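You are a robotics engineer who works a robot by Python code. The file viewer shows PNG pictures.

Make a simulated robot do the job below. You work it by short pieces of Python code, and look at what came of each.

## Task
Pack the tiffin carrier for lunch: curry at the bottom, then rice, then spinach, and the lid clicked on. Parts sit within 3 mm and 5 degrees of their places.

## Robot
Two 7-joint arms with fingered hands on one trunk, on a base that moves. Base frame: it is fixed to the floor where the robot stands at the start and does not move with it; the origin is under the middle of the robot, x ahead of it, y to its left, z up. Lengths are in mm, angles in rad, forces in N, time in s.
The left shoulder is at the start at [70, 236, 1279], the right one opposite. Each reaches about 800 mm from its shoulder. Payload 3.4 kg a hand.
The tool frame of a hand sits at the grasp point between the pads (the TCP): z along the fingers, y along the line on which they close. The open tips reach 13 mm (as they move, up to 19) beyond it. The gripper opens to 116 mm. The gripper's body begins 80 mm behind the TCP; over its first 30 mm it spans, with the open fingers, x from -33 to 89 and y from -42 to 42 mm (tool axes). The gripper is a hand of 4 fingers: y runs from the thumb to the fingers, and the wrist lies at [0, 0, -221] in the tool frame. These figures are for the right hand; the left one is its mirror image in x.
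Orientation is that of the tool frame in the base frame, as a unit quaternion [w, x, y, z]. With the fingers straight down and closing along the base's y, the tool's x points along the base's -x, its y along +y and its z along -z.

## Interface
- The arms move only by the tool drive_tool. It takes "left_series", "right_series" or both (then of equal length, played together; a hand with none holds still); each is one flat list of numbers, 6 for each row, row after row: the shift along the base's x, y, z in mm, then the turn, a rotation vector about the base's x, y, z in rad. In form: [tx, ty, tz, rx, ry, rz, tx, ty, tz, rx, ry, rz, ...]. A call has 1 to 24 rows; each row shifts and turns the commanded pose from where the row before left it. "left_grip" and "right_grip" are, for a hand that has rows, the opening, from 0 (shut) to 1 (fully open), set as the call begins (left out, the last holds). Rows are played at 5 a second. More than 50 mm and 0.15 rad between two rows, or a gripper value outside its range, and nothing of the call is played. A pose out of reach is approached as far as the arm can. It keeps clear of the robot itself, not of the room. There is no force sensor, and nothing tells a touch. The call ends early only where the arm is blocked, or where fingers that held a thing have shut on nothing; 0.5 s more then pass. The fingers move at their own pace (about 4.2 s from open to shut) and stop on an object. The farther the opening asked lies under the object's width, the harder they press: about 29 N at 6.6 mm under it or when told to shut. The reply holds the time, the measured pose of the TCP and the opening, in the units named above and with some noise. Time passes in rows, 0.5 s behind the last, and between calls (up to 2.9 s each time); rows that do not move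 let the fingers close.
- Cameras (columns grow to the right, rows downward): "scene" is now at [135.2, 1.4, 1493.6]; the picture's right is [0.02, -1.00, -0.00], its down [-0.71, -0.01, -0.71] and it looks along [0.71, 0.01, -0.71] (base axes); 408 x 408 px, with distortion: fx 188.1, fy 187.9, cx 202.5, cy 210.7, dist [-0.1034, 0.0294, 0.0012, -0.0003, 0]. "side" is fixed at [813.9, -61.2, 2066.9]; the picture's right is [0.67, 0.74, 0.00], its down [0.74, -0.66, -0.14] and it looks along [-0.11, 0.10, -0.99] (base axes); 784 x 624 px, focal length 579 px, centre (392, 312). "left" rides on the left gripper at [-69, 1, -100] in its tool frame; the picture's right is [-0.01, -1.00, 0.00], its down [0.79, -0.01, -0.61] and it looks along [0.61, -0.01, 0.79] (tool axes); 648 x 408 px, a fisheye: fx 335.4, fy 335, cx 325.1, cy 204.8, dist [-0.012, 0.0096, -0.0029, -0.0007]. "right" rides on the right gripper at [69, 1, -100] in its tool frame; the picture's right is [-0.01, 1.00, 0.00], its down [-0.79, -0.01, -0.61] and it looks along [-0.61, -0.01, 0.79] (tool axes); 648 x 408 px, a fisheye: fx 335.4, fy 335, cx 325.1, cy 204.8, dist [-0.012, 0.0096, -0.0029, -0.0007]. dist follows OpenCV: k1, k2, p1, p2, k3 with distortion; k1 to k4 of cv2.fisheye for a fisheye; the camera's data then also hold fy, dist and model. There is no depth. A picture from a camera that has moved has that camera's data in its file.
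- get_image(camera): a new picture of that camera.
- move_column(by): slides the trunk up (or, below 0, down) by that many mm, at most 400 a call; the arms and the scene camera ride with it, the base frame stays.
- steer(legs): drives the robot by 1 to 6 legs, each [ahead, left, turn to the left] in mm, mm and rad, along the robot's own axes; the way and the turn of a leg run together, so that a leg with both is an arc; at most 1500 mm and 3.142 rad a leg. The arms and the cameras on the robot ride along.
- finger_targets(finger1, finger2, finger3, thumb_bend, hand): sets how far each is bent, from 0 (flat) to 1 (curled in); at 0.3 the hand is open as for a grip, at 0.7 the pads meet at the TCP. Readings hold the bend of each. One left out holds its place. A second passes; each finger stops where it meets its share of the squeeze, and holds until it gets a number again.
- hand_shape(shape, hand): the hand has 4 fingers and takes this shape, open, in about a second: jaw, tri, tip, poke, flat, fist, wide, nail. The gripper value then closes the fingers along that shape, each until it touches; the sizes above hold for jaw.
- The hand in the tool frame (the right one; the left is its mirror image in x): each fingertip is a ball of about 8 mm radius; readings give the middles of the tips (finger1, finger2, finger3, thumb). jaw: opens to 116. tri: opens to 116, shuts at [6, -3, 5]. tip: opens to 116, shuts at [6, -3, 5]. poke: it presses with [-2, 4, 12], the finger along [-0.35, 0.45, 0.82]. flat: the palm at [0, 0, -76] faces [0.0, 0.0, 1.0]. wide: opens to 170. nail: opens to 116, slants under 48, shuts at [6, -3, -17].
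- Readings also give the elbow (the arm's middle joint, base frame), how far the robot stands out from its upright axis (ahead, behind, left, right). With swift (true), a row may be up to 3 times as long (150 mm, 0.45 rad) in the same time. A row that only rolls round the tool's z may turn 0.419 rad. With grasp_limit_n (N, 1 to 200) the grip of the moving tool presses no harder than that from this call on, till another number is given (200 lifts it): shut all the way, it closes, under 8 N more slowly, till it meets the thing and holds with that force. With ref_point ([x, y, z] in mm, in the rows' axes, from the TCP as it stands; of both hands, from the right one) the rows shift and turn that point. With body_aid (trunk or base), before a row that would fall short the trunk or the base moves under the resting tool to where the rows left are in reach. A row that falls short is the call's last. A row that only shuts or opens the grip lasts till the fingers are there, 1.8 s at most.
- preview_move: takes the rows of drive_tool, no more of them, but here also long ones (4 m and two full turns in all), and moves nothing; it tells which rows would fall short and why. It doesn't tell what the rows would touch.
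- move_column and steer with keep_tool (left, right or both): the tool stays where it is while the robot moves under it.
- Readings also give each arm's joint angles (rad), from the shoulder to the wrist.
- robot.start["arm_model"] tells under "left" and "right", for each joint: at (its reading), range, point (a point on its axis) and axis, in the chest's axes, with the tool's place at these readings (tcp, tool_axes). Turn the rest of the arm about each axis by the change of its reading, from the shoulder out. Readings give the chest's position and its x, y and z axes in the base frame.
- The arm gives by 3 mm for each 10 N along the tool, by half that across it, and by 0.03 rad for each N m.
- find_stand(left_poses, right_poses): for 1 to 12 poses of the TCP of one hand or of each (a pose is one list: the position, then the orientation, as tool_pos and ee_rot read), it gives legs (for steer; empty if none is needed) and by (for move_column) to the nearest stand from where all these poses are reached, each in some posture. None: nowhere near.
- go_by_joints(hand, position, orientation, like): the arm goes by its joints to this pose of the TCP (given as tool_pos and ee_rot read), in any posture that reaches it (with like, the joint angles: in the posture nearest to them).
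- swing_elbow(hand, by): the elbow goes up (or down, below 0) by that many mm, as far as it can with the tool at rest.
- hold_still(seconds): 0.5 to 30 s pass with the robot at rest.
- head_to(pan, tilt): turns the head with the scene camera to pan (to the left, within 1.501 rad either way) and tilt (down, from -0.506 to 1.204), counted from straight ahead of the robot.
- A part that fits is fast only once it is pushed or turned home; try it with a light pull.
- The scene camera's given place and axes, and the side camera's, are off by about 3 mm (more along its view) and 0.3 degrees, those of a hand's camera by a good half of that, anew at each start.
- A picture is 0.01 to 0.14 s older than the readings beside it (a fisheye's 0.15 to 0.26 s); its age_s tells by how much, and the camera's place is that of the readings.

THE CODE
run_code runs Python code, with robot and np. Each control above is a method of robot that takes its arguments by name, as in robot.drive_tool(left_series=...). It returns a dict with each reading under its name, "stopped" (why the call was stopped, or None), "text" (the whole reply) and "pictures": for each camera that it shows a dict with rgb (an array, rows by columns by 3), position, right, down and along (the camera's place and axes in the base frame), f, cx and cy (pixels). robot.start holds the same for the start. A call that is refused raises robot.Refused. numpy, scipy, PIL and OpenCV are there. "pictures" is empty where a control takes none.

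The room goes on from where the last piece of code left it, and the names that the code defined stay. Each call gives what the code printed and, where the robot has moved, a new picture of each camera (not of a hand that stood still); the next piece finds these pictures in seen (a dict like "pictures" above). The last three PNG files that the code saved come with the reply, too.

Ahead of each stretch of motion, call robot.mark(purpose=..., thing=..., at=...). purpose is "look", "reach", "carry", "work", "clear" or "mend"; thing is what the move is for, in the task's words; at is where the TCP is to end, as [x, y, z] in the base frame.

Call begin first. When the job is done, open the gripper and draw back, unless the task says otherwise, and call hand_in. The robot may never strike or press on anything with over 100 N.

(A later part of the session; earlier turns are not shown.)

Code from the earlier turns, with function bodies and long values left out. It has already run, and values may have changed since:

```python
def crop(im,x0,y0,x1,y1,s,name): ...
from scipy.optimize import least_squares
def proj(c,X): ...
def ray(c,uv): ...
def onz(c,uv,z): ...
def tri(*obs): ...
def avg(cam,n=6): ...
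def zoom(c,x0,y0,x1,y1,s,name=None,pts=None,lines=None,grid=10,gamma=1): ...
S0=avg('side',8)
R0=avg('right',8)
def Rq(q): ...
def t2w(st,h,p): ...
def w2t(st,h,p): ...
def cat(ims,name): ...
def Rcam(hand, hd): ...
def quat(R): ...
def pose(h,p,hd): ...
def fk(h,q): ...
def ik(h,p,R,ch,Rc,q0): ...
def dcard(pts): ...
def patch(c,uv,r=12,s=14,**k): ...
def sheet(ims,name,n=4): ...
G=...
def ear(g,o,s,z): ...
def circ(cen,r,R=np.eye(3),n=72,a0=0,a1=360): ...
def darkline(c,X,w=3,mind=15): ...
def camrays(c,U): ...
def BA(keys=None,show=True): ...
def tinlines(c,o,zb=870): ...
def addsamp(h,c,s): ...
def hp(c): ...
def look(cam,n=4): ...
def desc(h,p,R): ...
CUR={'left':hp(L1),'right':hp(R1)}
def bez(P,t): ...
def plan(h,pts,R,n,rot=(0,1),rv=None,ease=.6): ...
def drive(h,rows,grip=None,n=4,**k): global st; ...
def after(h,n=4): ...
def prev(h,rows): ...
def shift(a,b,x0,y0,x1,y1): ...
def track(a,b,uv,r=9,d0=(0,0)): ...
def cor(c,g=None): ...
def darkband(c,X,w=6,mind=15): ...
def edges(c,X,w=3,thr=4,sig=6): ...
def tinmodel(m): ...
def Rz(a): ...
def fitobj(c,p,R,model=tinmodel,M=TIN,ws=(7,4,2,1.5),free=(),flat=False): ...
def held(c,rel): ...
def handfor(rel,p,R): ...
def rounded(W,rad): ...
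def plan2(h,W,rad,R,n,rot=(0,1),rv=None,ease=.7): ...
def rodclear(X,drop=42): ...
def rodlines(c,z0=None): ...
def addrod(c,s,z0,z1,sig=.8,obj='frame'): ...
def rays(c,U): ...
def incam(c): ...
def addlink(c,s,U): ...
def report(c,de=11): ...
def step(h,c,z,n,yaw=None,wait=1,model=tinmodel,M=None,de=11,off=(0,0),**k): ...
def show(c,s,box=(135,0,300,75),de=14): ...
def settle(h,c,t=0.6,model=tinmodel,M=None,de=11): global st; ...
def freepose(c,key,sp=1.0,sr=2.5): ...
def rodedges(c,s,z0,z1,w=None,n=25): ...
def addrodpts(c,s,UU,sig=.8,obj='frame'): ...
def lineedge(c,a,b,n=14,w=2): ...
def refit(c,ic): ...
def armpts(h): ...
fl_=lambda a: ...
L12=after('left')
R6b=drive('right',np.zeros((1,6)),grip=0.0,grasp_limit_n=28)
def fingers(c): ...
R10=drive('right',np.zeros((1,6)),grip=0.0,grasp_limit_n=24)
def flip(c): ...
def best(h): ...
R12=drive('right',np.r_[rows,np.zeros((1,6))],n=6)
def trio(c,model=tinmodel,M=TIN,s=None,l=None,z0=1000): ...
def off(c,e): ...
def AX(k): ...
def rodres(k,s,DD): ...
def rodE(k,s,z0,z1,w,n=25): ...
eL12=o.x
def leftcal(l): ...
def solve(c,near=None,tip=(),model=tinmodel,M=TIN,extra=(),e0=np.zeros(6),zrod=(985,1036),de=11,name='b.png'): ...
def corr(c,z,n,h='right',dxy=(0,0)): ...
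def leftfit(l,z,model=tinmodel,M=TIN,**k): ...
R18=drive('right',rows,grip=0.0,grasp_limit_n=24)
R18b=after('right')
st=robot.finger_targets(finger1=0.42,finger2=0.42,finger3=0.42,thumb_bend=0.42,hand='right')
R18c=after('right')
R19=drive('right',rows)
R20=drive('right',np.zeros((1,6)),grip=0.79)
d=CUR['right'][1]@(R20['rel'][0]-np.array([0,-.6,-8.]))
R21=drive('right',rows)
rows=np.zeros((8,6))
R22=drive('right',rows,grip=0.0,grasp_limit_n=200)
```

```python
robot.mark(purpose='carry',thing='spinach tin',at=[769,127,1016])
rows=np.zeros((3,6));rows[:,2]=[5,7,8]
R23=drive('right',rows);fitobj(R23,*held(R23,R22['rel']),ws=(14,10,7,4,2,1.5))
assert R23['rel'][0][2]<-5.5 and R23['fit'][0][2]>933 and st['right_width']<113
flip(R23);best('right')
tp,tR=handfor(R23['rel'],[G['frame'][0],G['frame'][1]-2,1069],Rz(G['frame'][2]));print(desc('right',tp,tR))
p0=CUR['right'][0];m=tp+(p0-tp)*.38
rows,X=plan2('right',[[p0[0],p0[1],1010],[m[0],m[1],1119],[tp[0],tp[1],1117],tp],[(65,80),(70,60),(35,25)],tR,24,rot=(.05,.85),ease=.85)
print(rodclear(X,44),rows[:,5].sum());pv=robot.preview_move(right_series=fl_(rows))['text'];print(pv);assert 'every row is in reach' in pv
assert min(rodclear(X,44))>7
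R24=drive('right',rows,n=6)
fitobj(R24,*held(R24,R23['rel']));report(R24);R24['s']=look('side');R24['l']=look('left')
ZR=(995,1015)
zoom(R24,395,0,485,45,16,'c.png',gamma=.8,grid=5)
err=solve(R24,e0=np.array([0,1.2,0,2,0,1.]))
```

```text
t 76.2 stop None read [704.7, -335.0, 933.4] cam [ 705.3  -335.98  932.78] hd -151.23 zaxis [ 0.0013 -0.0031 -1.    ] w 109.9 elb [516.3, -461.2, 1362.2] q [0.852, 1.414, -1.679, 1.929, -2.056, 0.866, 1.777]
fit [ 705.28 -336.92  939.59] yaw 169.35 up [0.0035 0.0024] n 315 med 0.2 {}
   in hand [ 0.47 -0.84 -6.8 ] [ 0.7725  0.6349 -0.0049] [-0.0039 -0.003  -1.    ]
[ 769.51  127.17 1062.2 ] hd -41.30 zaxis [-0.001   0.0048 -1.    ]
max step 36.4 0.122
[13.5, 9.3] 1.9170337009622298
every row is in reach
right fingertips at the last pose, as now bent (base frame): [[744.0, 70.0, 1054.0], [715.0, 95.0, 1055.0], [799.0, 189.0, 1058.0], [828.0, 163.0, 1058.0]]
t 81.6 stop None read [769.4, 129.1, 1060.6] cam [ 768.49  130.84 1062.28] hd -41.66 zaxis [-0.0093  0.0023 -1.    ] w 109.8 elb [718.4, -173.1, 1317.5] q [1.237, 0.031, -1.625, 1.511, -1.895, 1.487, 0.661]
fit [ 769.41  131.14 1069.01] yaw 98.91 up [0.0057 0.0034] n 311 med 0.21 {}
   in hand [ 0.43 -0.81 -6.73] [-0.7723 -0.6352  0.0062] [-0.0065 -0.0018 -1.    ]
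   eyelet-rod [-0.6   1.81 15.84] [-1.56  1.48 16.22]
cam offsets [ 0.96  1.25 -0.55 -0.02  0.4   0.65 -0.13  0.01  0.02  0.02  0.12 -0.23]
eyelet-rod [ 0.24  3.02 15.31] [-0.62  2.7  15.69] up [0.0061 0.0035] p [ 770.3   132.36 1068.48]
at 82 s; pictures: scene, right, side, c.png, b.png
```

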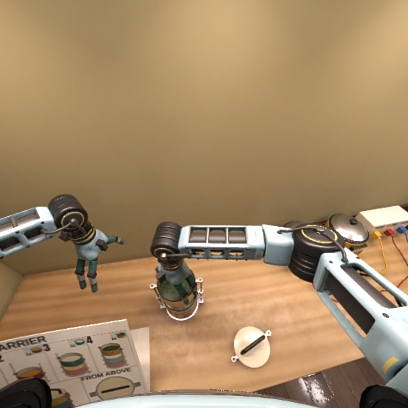

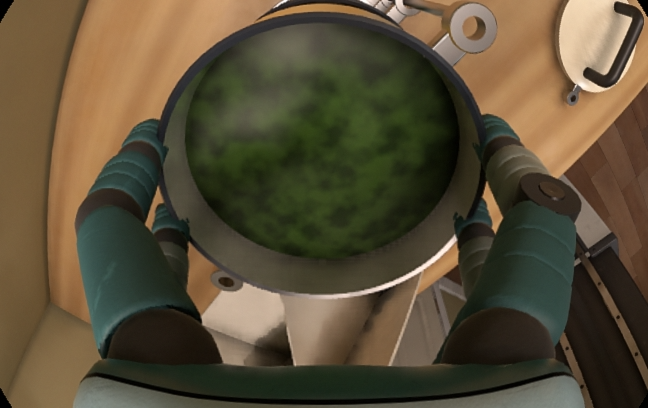

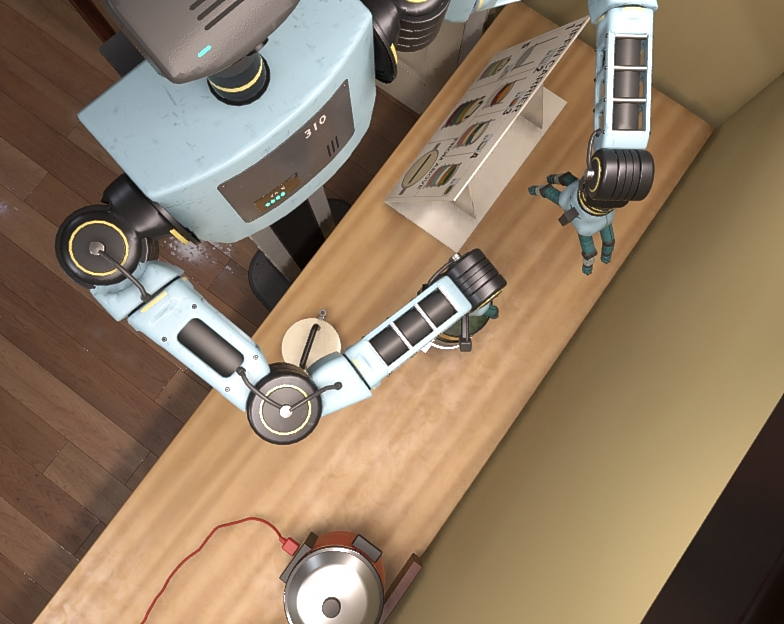

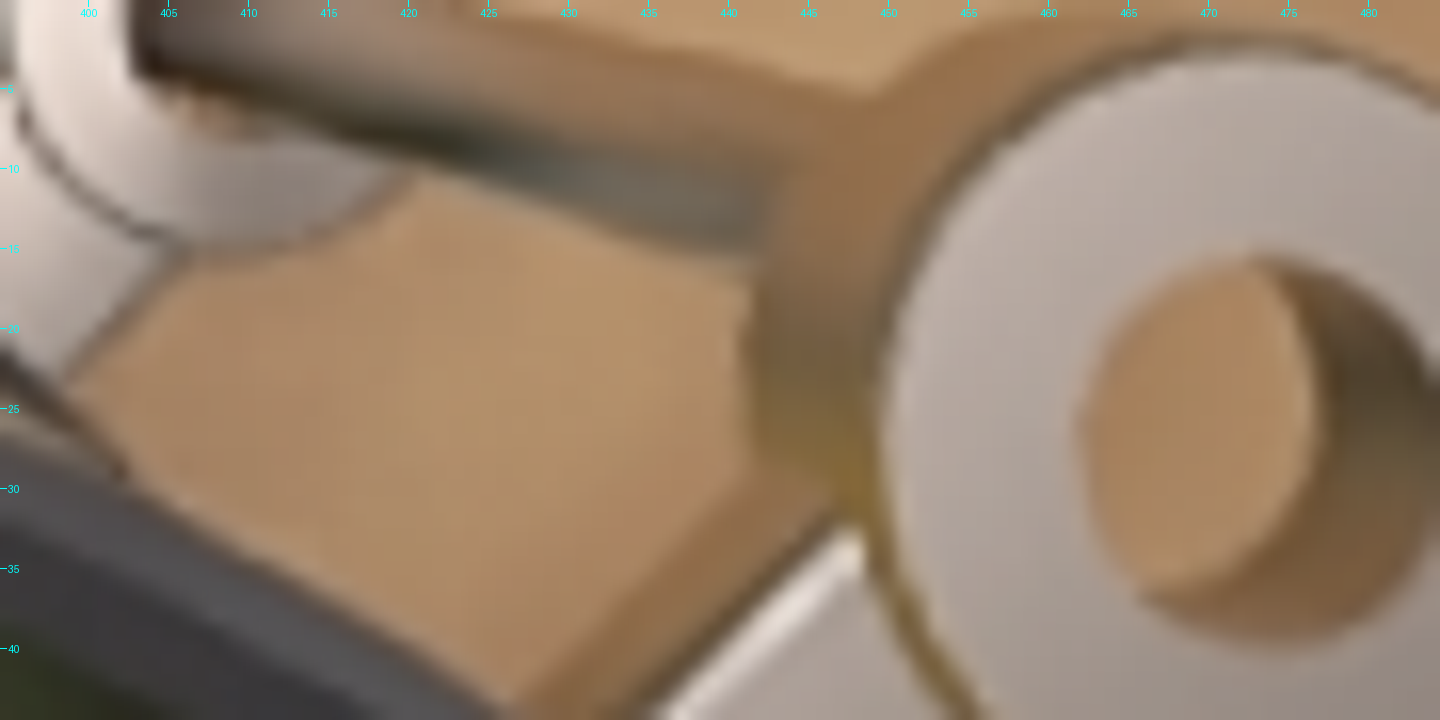

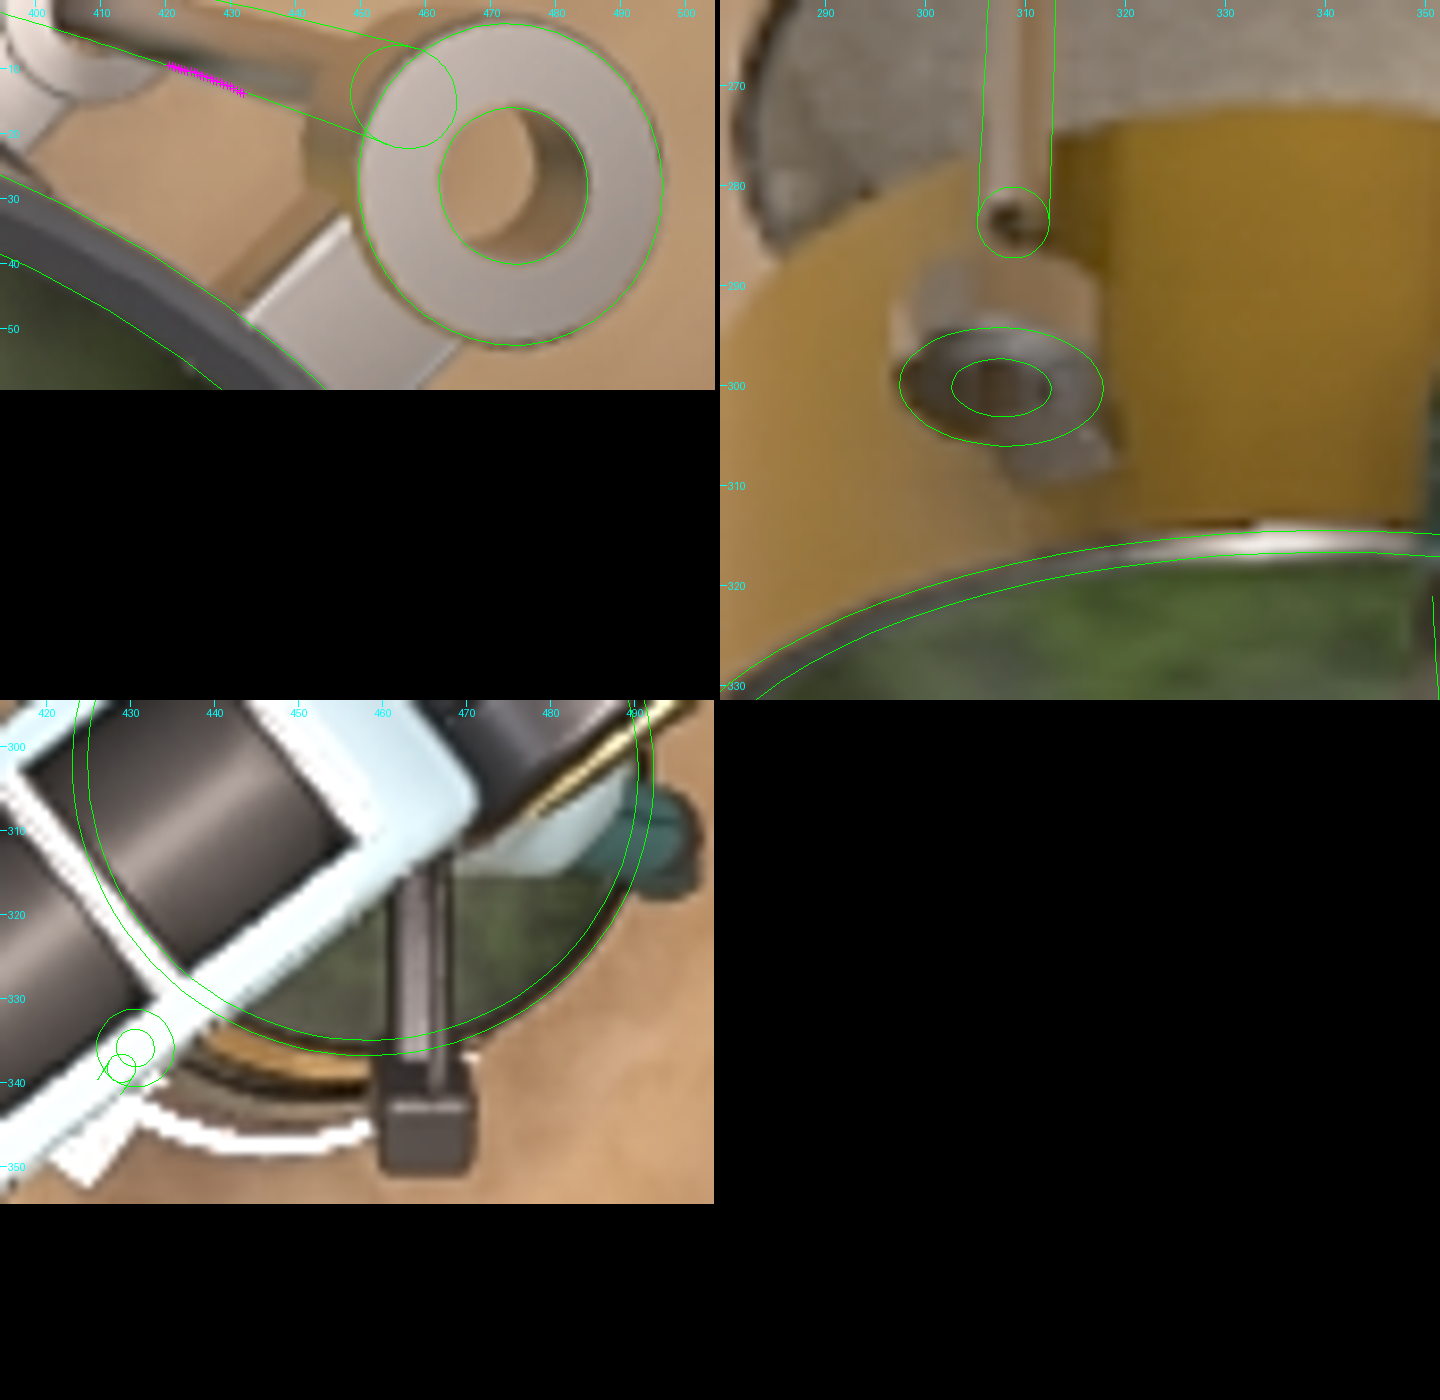

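```python
R25=drive('right',np.r_[corr(R24,1061.5,2,dxy=(.3,.2)),np.zeros((1,6))],n=6)
fitobj(R25,*held(R25,R24['rel']));report(R25);R25['s']=look('side');R25['l']=look('left')
ZR=(995,1015)
err=solve(R25,e0=np.array([0,1.2,0,1,0,1.]))
```

```text
corr [ 4.6840e-01 -2.6833e+00 -6.9887e+00  3.5000e-03 -6.0000e-03  6.0000e-03]
t 83.8 stop None read [770.2, 124.3, 1054.5] cam [ 770.6   124.79 1053.95] hd -41.00 zaxis [-9.0e-04  8.7e-03 -1.0e+00] w 110.0 elb [717.4, -178.6, 1313.5] q [1.229, 0.052, -1.637, 1.527, -1.911, 1.464, 0.654]
fit [ 771.47  125.07 1060.65] yaw 99.57 up [-0.0043 -0.0021] n 310 med 0.21 {}
   in hand [ 0.44 -0.82 -6.7 ] [-0.7724 -0.6351  0.0073] [-0.0082 -0.0016 -1.    ]
   eyelet-rod [ 0.71 -4.34  7.77] [ 1.47 -4.39  7.57]
cam offsets [ 0.14  2.97  0.79  0.57 -0.29  2.29 -0.05  0.03 -0.02  0.07  0.06 -0.04]
eyelet-rod [ 0.6  -1.45  8.62] [ 1.7  -1.45  8.33] up [-0.0046 -0.0027] p [ 771.53  127.98 1061.46]
at 84 s; pictures: scene, right, side, b.png
```

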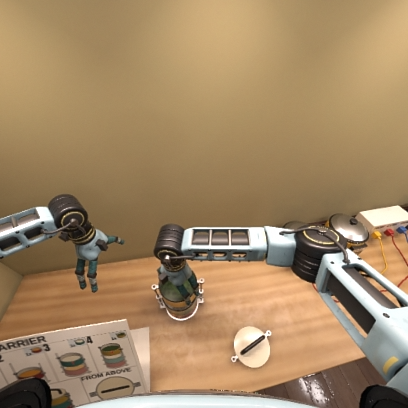

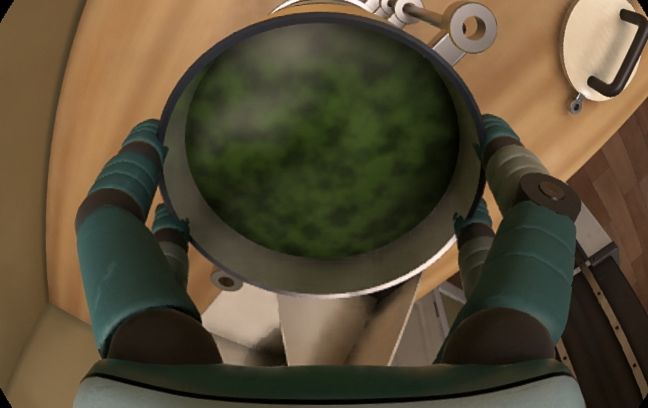

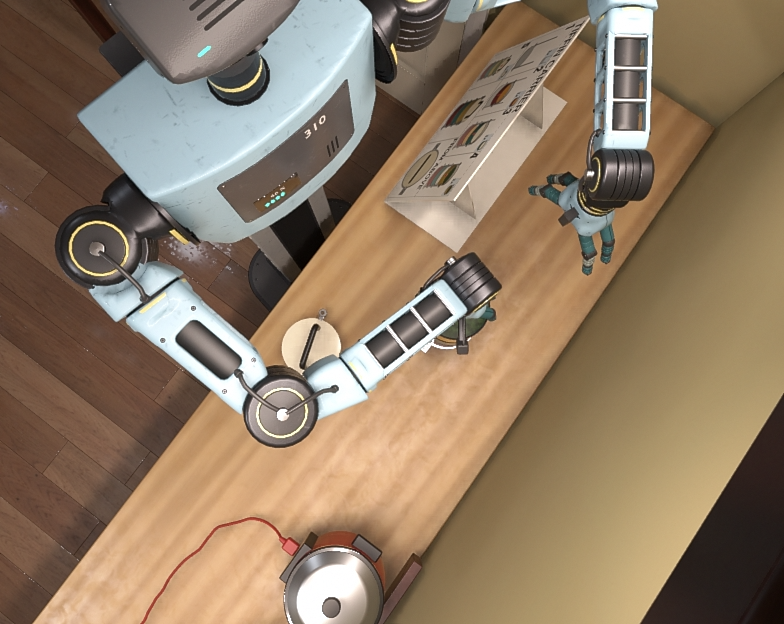

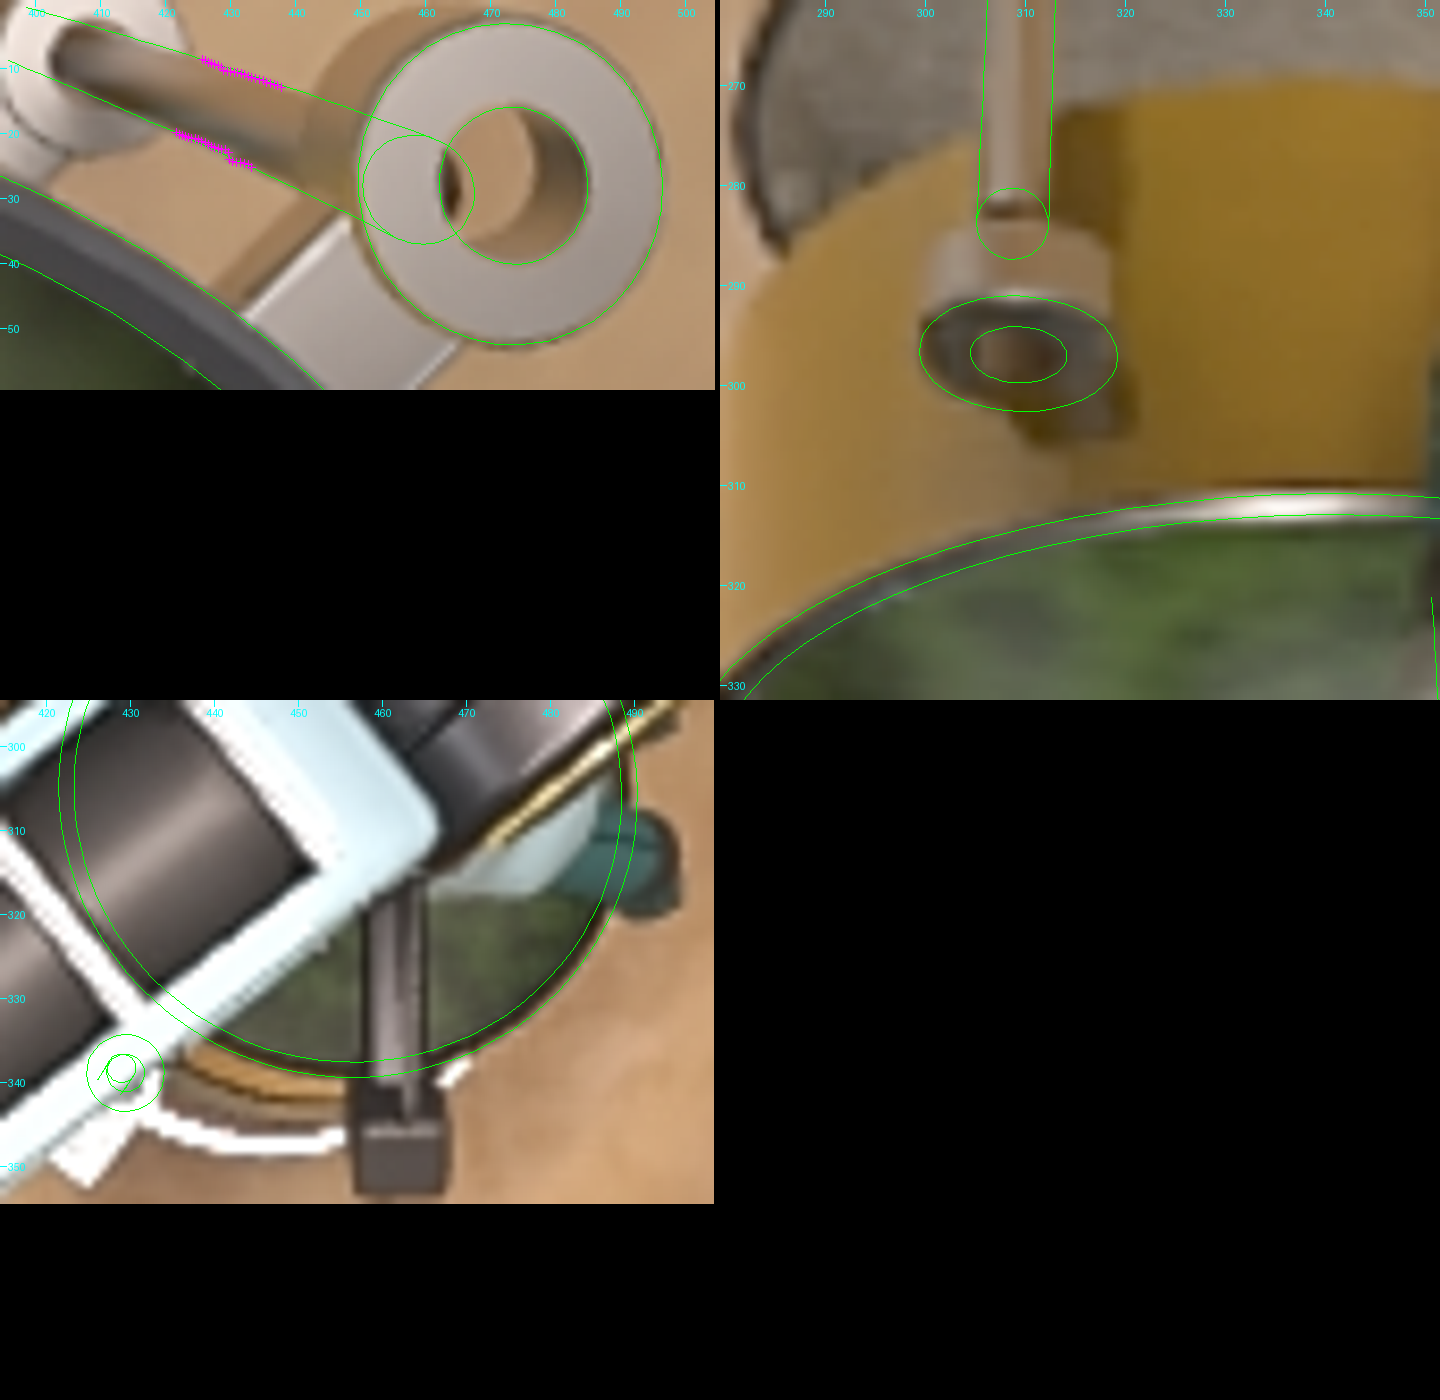

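```python
rows=np.zeros((4,6));rows[:,2]=[-1,-2.5,-3.5,-4];rows[0,:2]=[-1.0,1.5];rows[0,5]=-0.005
z0=st['right_tool_pos'][2]
R26=drive('right',rows);fitobj(R26,*held(R26,R25['rel']));report(R26);l=look('left');print('moved',st['right_tool_pos'][2]-z0)
cat([zoom(R26,395,0,525,75,5,gamma=.7),zoom(R26,200,250,255,305,7,gamma=.7),zoom(l,285,255,335,305,7,gamma=.7)],'a.png')
```

```text
t 85.3 stop None read [769.0, 126.0, 1043.4] cam [ 768.84  127.71 1043.67] hd -41.45 zaxis [ 0.001   0.0069 -1.    ] w 110.0 elb [717.9, -177.1, 1309.0] q [1.211, 0.04, -1.653, 1.506, -1.929, 1.449, 0.661]
fit [ 769.69  128.01 1050.35] yaw 99.16 up [-0.0058  0.0007] n 315 med 0.21 {}
   in hand [ 0.41 -0.82 -6.68] [-0.7728 -0.6346  0.0083] [-0.0087 -0.0025 -1.    ]
   eyelet-rod [-0.52 -1.34 -2.76] [-0.83 -1.57 -2.51]
moved -11.099999999999909
at 85 s; pictures: scene, right, side, a.png
```

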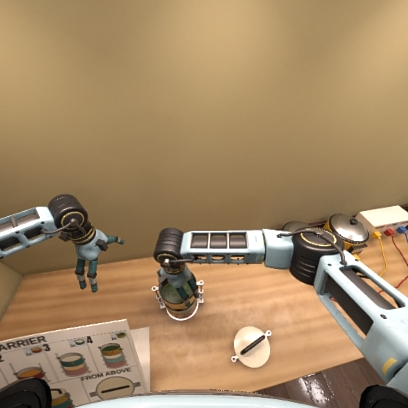

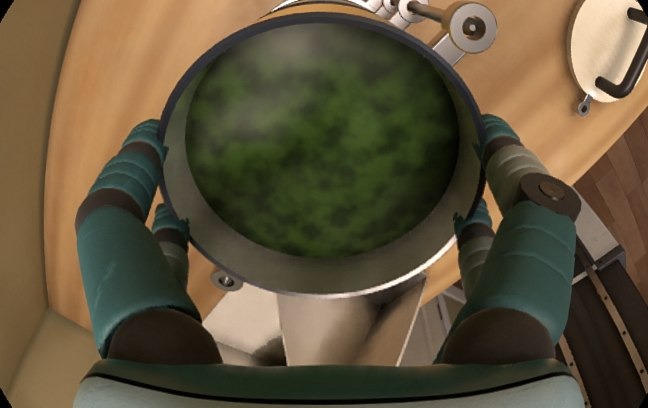

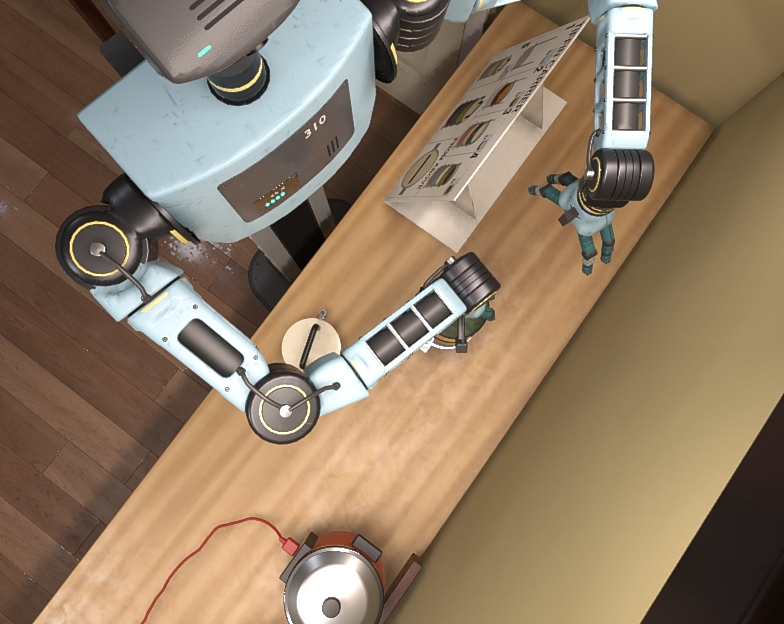

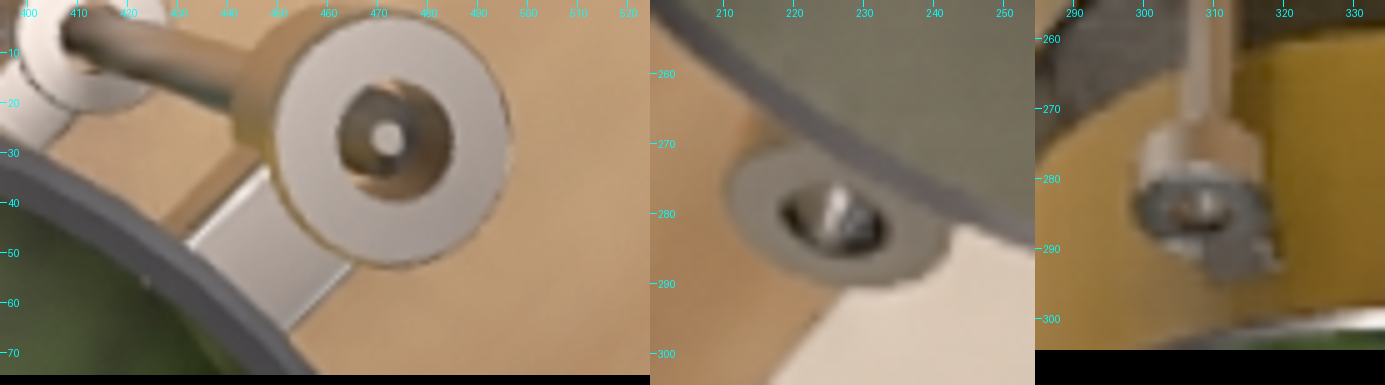

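```python
rows=np.zeros((6,6));rows[:,2]=[-6,-8,-7,-5,-3,-2.5]
z0=st['right_tool_pos'][2]
R27=drive('right',rows);fitobj(R27,*held(R27,R26['rel']));report(R27);l=look('left');print('moved',st['right_tool_pos'][2]-z0,'of',rows[:,2].sum())
zoom(l,260,160,410,330,5.5,'a.png',gamma=.7)
# lid model: origin at the eyelets' top level
LID=dict(r=60.3,dt=1.,eo=8.,ei=3.9,hs=75.,hx=43.,hz=32.,hr=6.)
def lidmodel(m): return [circ([0,0,-m['dt']],m['r'],n=120)]+[circ([s*m['hs'],0,0],m[k],n=36) for s in(1,-1) for k in('eo','ei')]
def tube(k,A,B,r,n=20):
    X=np.linspace(A,B,n);a=np.cross(X-k['position'],B-A);a/=np.linalg.norm(a,axis=1)[:,None];return [X+r*a,X-r*a]
def handle(k,p,R,m):
    W=lambda v:p+R@np.array(v,float)
    return tube(k,W([-m['hx']+10,0,m['hz']]),W([m['hx']-10,0,m['hz']]),m['hr'],40)+sum([tube(k,W([s*m['hx'],0,2]),W([s*m['hx'],0,m['hz']-11]),m['hr'],12) for s in(1,-1)],[])
views=[off(R12,R12['e'][:6]),cor(R0),off(L12,eL12),cor(S0)]
pl=np.array([*G['lid'][:2],G['zl'][0]]);Rl=Rz(G['lid'][2]);x=np.zeros(5+2*len(views));fr=('r','dt','hx','hz','hr')
def curves(k,m,p,R): return [p+X@R.T for X in lidmodel(m)]+handle(k,p,R,m)
for w in(4,3,2,1.5):
    mm=lambda x:{**LID,**{a:LID[a]+b for a,b in zip(fr,x)}}
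    def kk(i,x): k=dict(views[i]);k['cx']+=x[5+2*i];k['cy']+=x[6+2*i];return k
    EE=[[edges(kk(i,x),X,w) for X in curves(views[i],mm(x),pl,Rl)] for i in range(len(views))]
    def f(x):
        r=[]
        for i,E_ in enumerate(EE):
            for X,L in zip(curves(views[i],mm(x),pl,Rl),E_):
                if L: r.append(((proj(kk(i,x),X[[e[0] for e in L]])-[e[1] for e in L])*[e[2] for e in L]).sum(1))
        return np.concatenate(r)
    x=least_squares(f,x,loss='cauchy',f_scale=w/4).x
LID=mm(x);print({a:round(b,2) for a,b in LID.items()},x[5:].round(2))
bx=[(545,0,648,112),(312,172,435,265),(240,300,320,365),(272,302,352,392)]
sheet([zoom(views[i],*bx[i],6,lines=[proj(kk(i,x),X) for X in curves(views[i],LID,pl,Rl)]) for i in range(4)],'b.png',2)
```

```text
t 87.2 stop None read [769.4, 125.8, 1016.8] cam [ 767.78  127.77 1018.22] hd -41.49 zaxis [ 0.      0.0091 -1.    ] w 110.0 elb [712.4, -169.5, 1297.4] q [1.171, 0.024, -1.688, 1.447, -1.957, 1.398, 0.637]
fit [ 768.55  128.16 1025.21] yaw 99.19 up [-0.0021 -0.0032] n 294 med 0.27 {}
   in hand [ 0.28 -0.84 -6.98] [-0.7737 -0.6335  0.0062] [-0.0055 -0.0031 -1.    ]
   eyelet-rod [ -1.75  -1.16 -27.57] [ -1.96  -1.38 -27.99]
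moved -26.600000000000136 of -31.5
{'r': np.float64(60.66), 'dt': np.float64(2.14), 'eo': 8.0, 'ei': 3.9, 'hs': 75.0, 'hx': np.float64(41.98), 'hz': np.float64(36.27), 'hr': np.float64(5.95)} [ 0.15 -0.04  0.43  0.75  0.08  0.35  0.05  0.09]
at 87 s; pictures: scene, right, side, a.png, b.png
```

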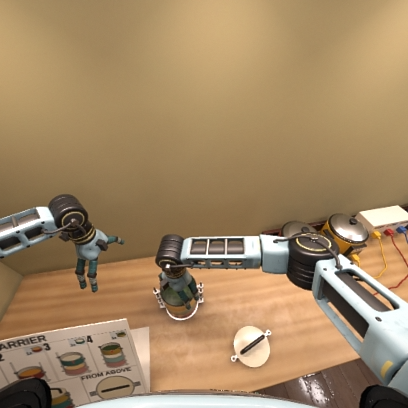

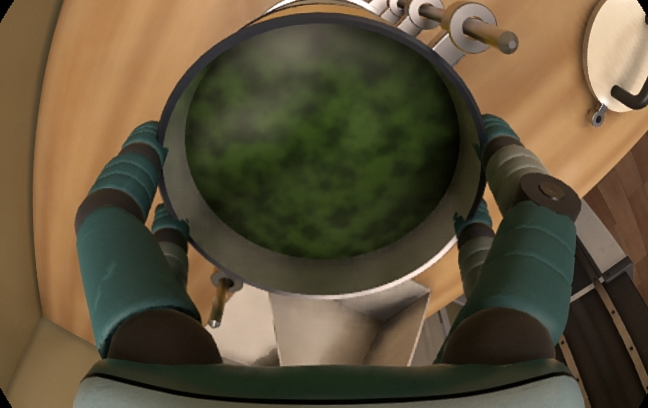

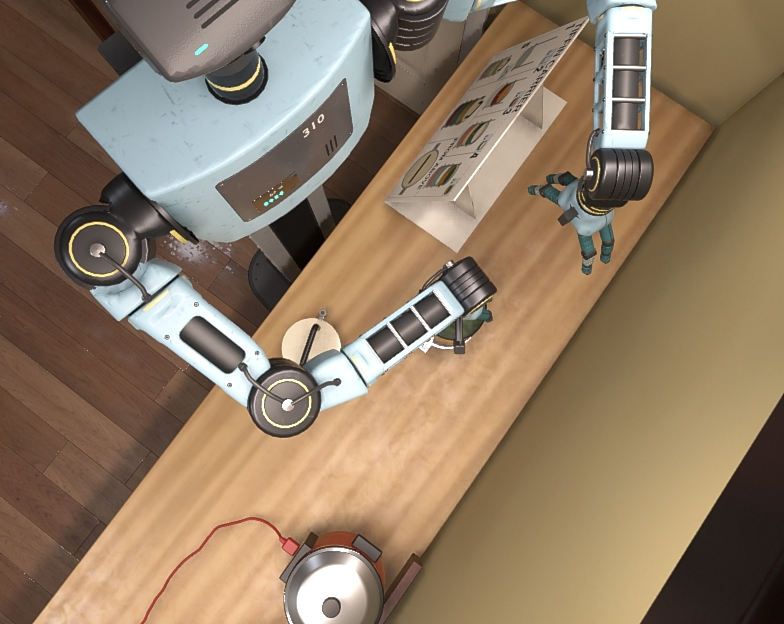

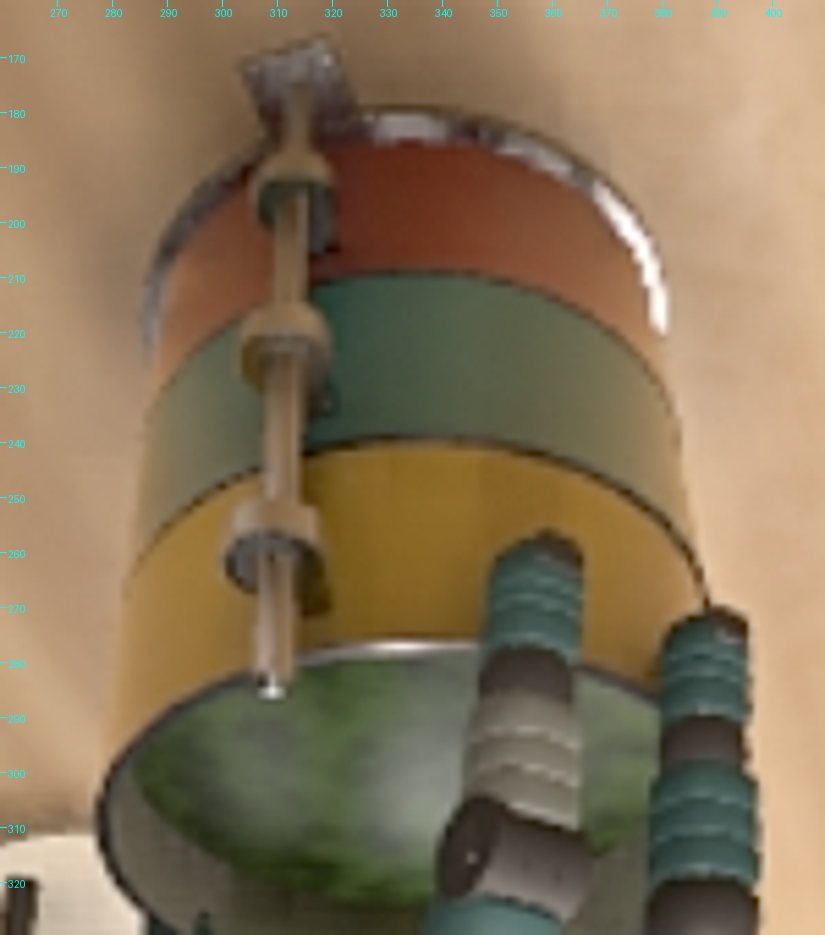

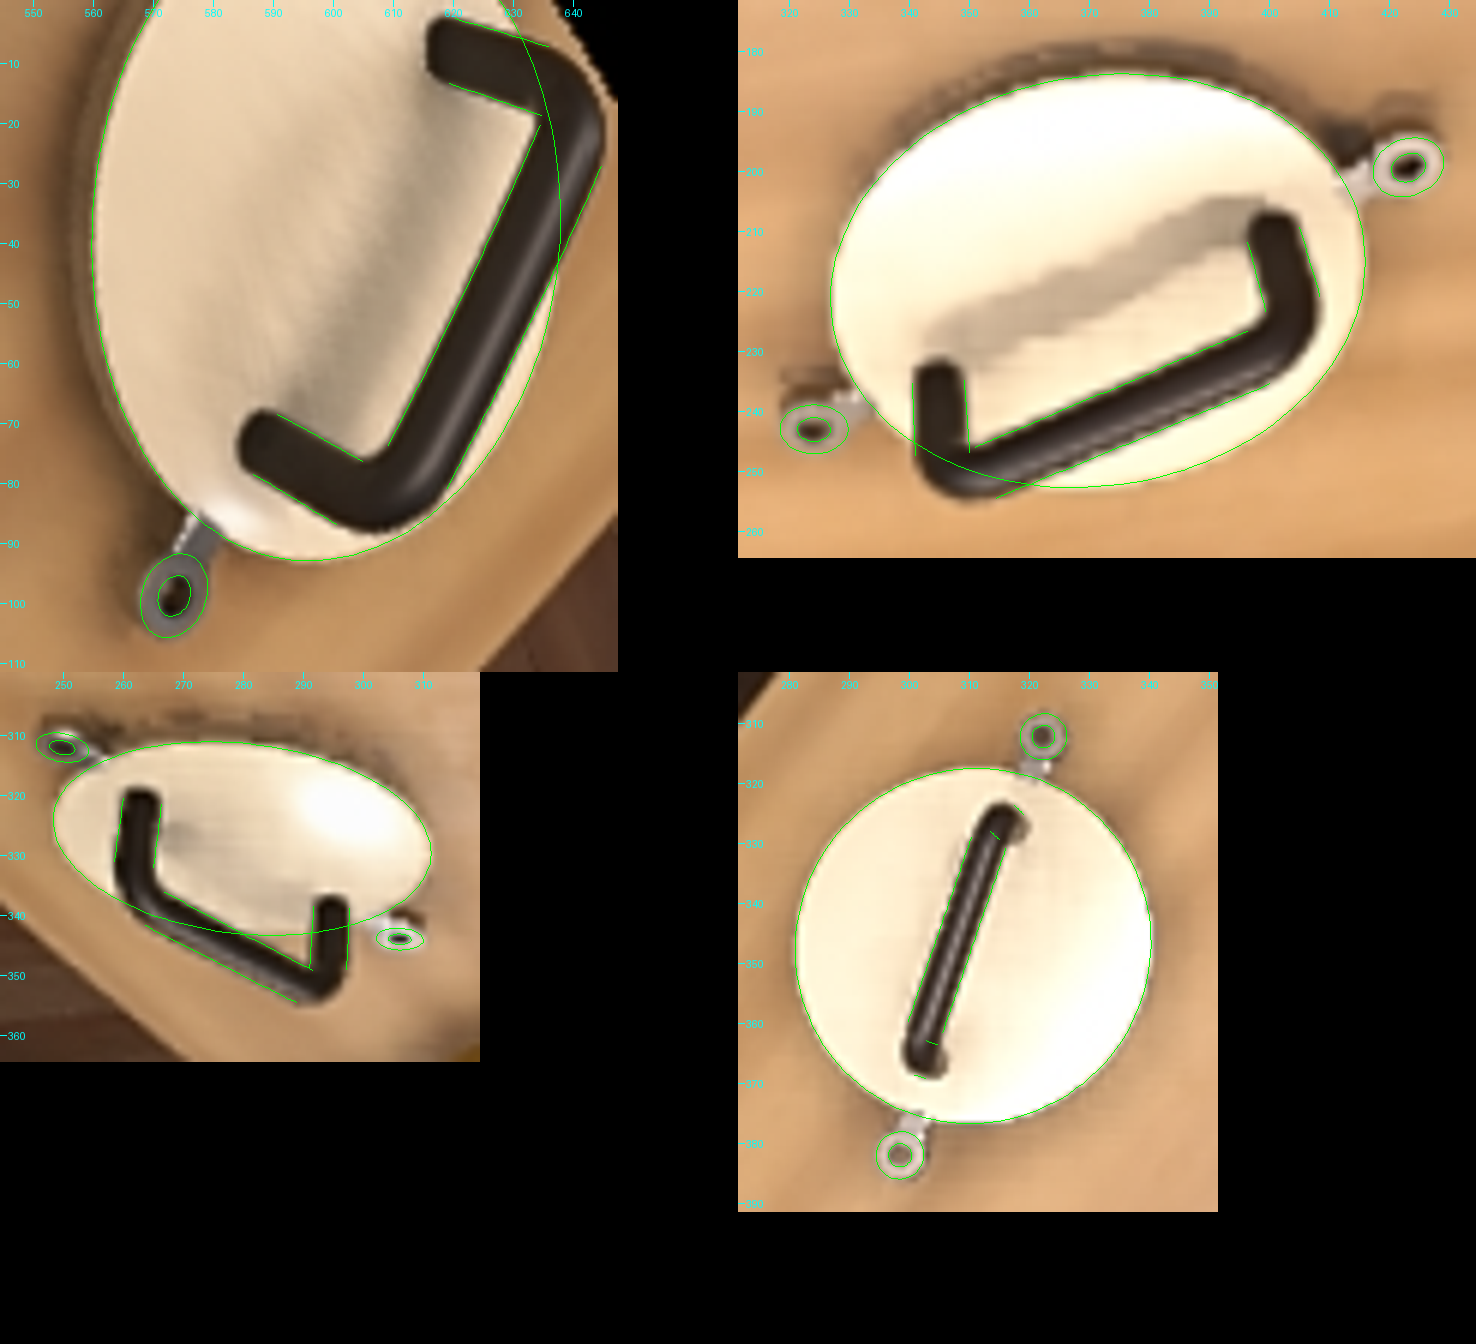

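```python
robot.mark(purpose='clear',thing='spinach tin',at=[769,126,1072])
rows=np.zeros((8,6));rows[:,2]=[4,0,0,0,8,16,19,13]
R28=drive('right',rows,grip=0.80)
assert st['right_width']>128 and st['right_tool_pos'][2]>1065
best('right');p0=CUR['right'][0];tgt=np.array([G['lid'][0]-.7,G['lid'][1]-.3,919.5])
rows,X=plan('right',[p0+[-60,-110,25],[tgt[0],tgt[1],1060],[tgt[0],tgt[1],990],tgt],Rcam('right',G['lid'][2]+180),16,rot=(0.1,.8),ease=.8)
print(X.round(0))
pv=robot.preview_move(right_series=fl_(rows))['text'];print(pv);assert 'every row is in reach' in pv
robot.mark(purpose='reach',thing='lid',at=fl_(tgt))
R29=drive('right',rows,grip=0.27);print(st['right_fingertips'])
k=cor(R29)
zoom(R29,100,0,560,380,3,'a.png',grid=50,lines=[proj(k,X) for X in curves(k,LID,pl,Rl)],gamma=.7)
L15=look('left');d=leftfit(L15,1024);zoom(d,235,160,405,375,5,'b.png',gamma=.7,lines=d['lines'])
S15=look('side');cat([zoom(S0,410,262,495,360,8),zoom(S15,410,262,495,360,8)],'c.png')
```

```text
t 89.4 stop None read [767.8, 125.7, 1070.4] cam [ 768.6   125.89 1072.03] hd -41.41 zaxis [ 0.0029  0.0081 -1.    ] w 136.1 elb [724.4, -179.9, 1321.7] q [1.255, 0.054, -1.616, 1.553, -1.89, 1.496, 0.675]
[[ 768.  126. 1072.]
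 [ 765.  120. 1073.]
 [ 758.  108. 1075.]
 [ 749.   92. 1077.]
 [ 738.   71. 1079.]
 [ 724.   48. 1079.]
 [ 709.   21. 1076.]
 [ 693.   -7. 1071.]
 [ 677.  -36. 1062.]
 [ 661.  -63. 1048.]
 [ 647.  -86. 1030.]
 [ 637. -103. 1007.]
 [ 631. -113.  982.]
 [ 629. -117.  959.]
 [ 628. -118.  940.]
 [ 628. -119.  927.]
 [ 628. -119.  920.]]
every row is in reach
right fingertips at the last pose, as now bent (base frame): [[573.0, -174.0, 920.0], [553.0, -141.0, 920.0], [685.0, -64.0, 920.0], [703.0, -96.0, 920.0]]
t 93.3 stop None read [628.6, -120.4, 918.4] cam [ 628.12 -117.61  920.14] hd -59.58 zaxis [-0.002   0.0028 -1.    ] w 45.4 elb [610.7, -392.2, 1281.3] q [0.913, 0.89, -1.955, 2.164, -2.494, 1.161, 1.042]
[[19.7, 31.1, 5.0], [-19.4, 30.9, 4.8], [-18.7, -31.4, 5.0], [17.8, -30.8, 5.2]]
fit [ 768.9   128.25 1023.91] yaw 99.35 up [0.002  0.0058] n 303 med 0.28 {}
at 93 s; pictures: scene, right, side, a.png, b.png, c.png
```

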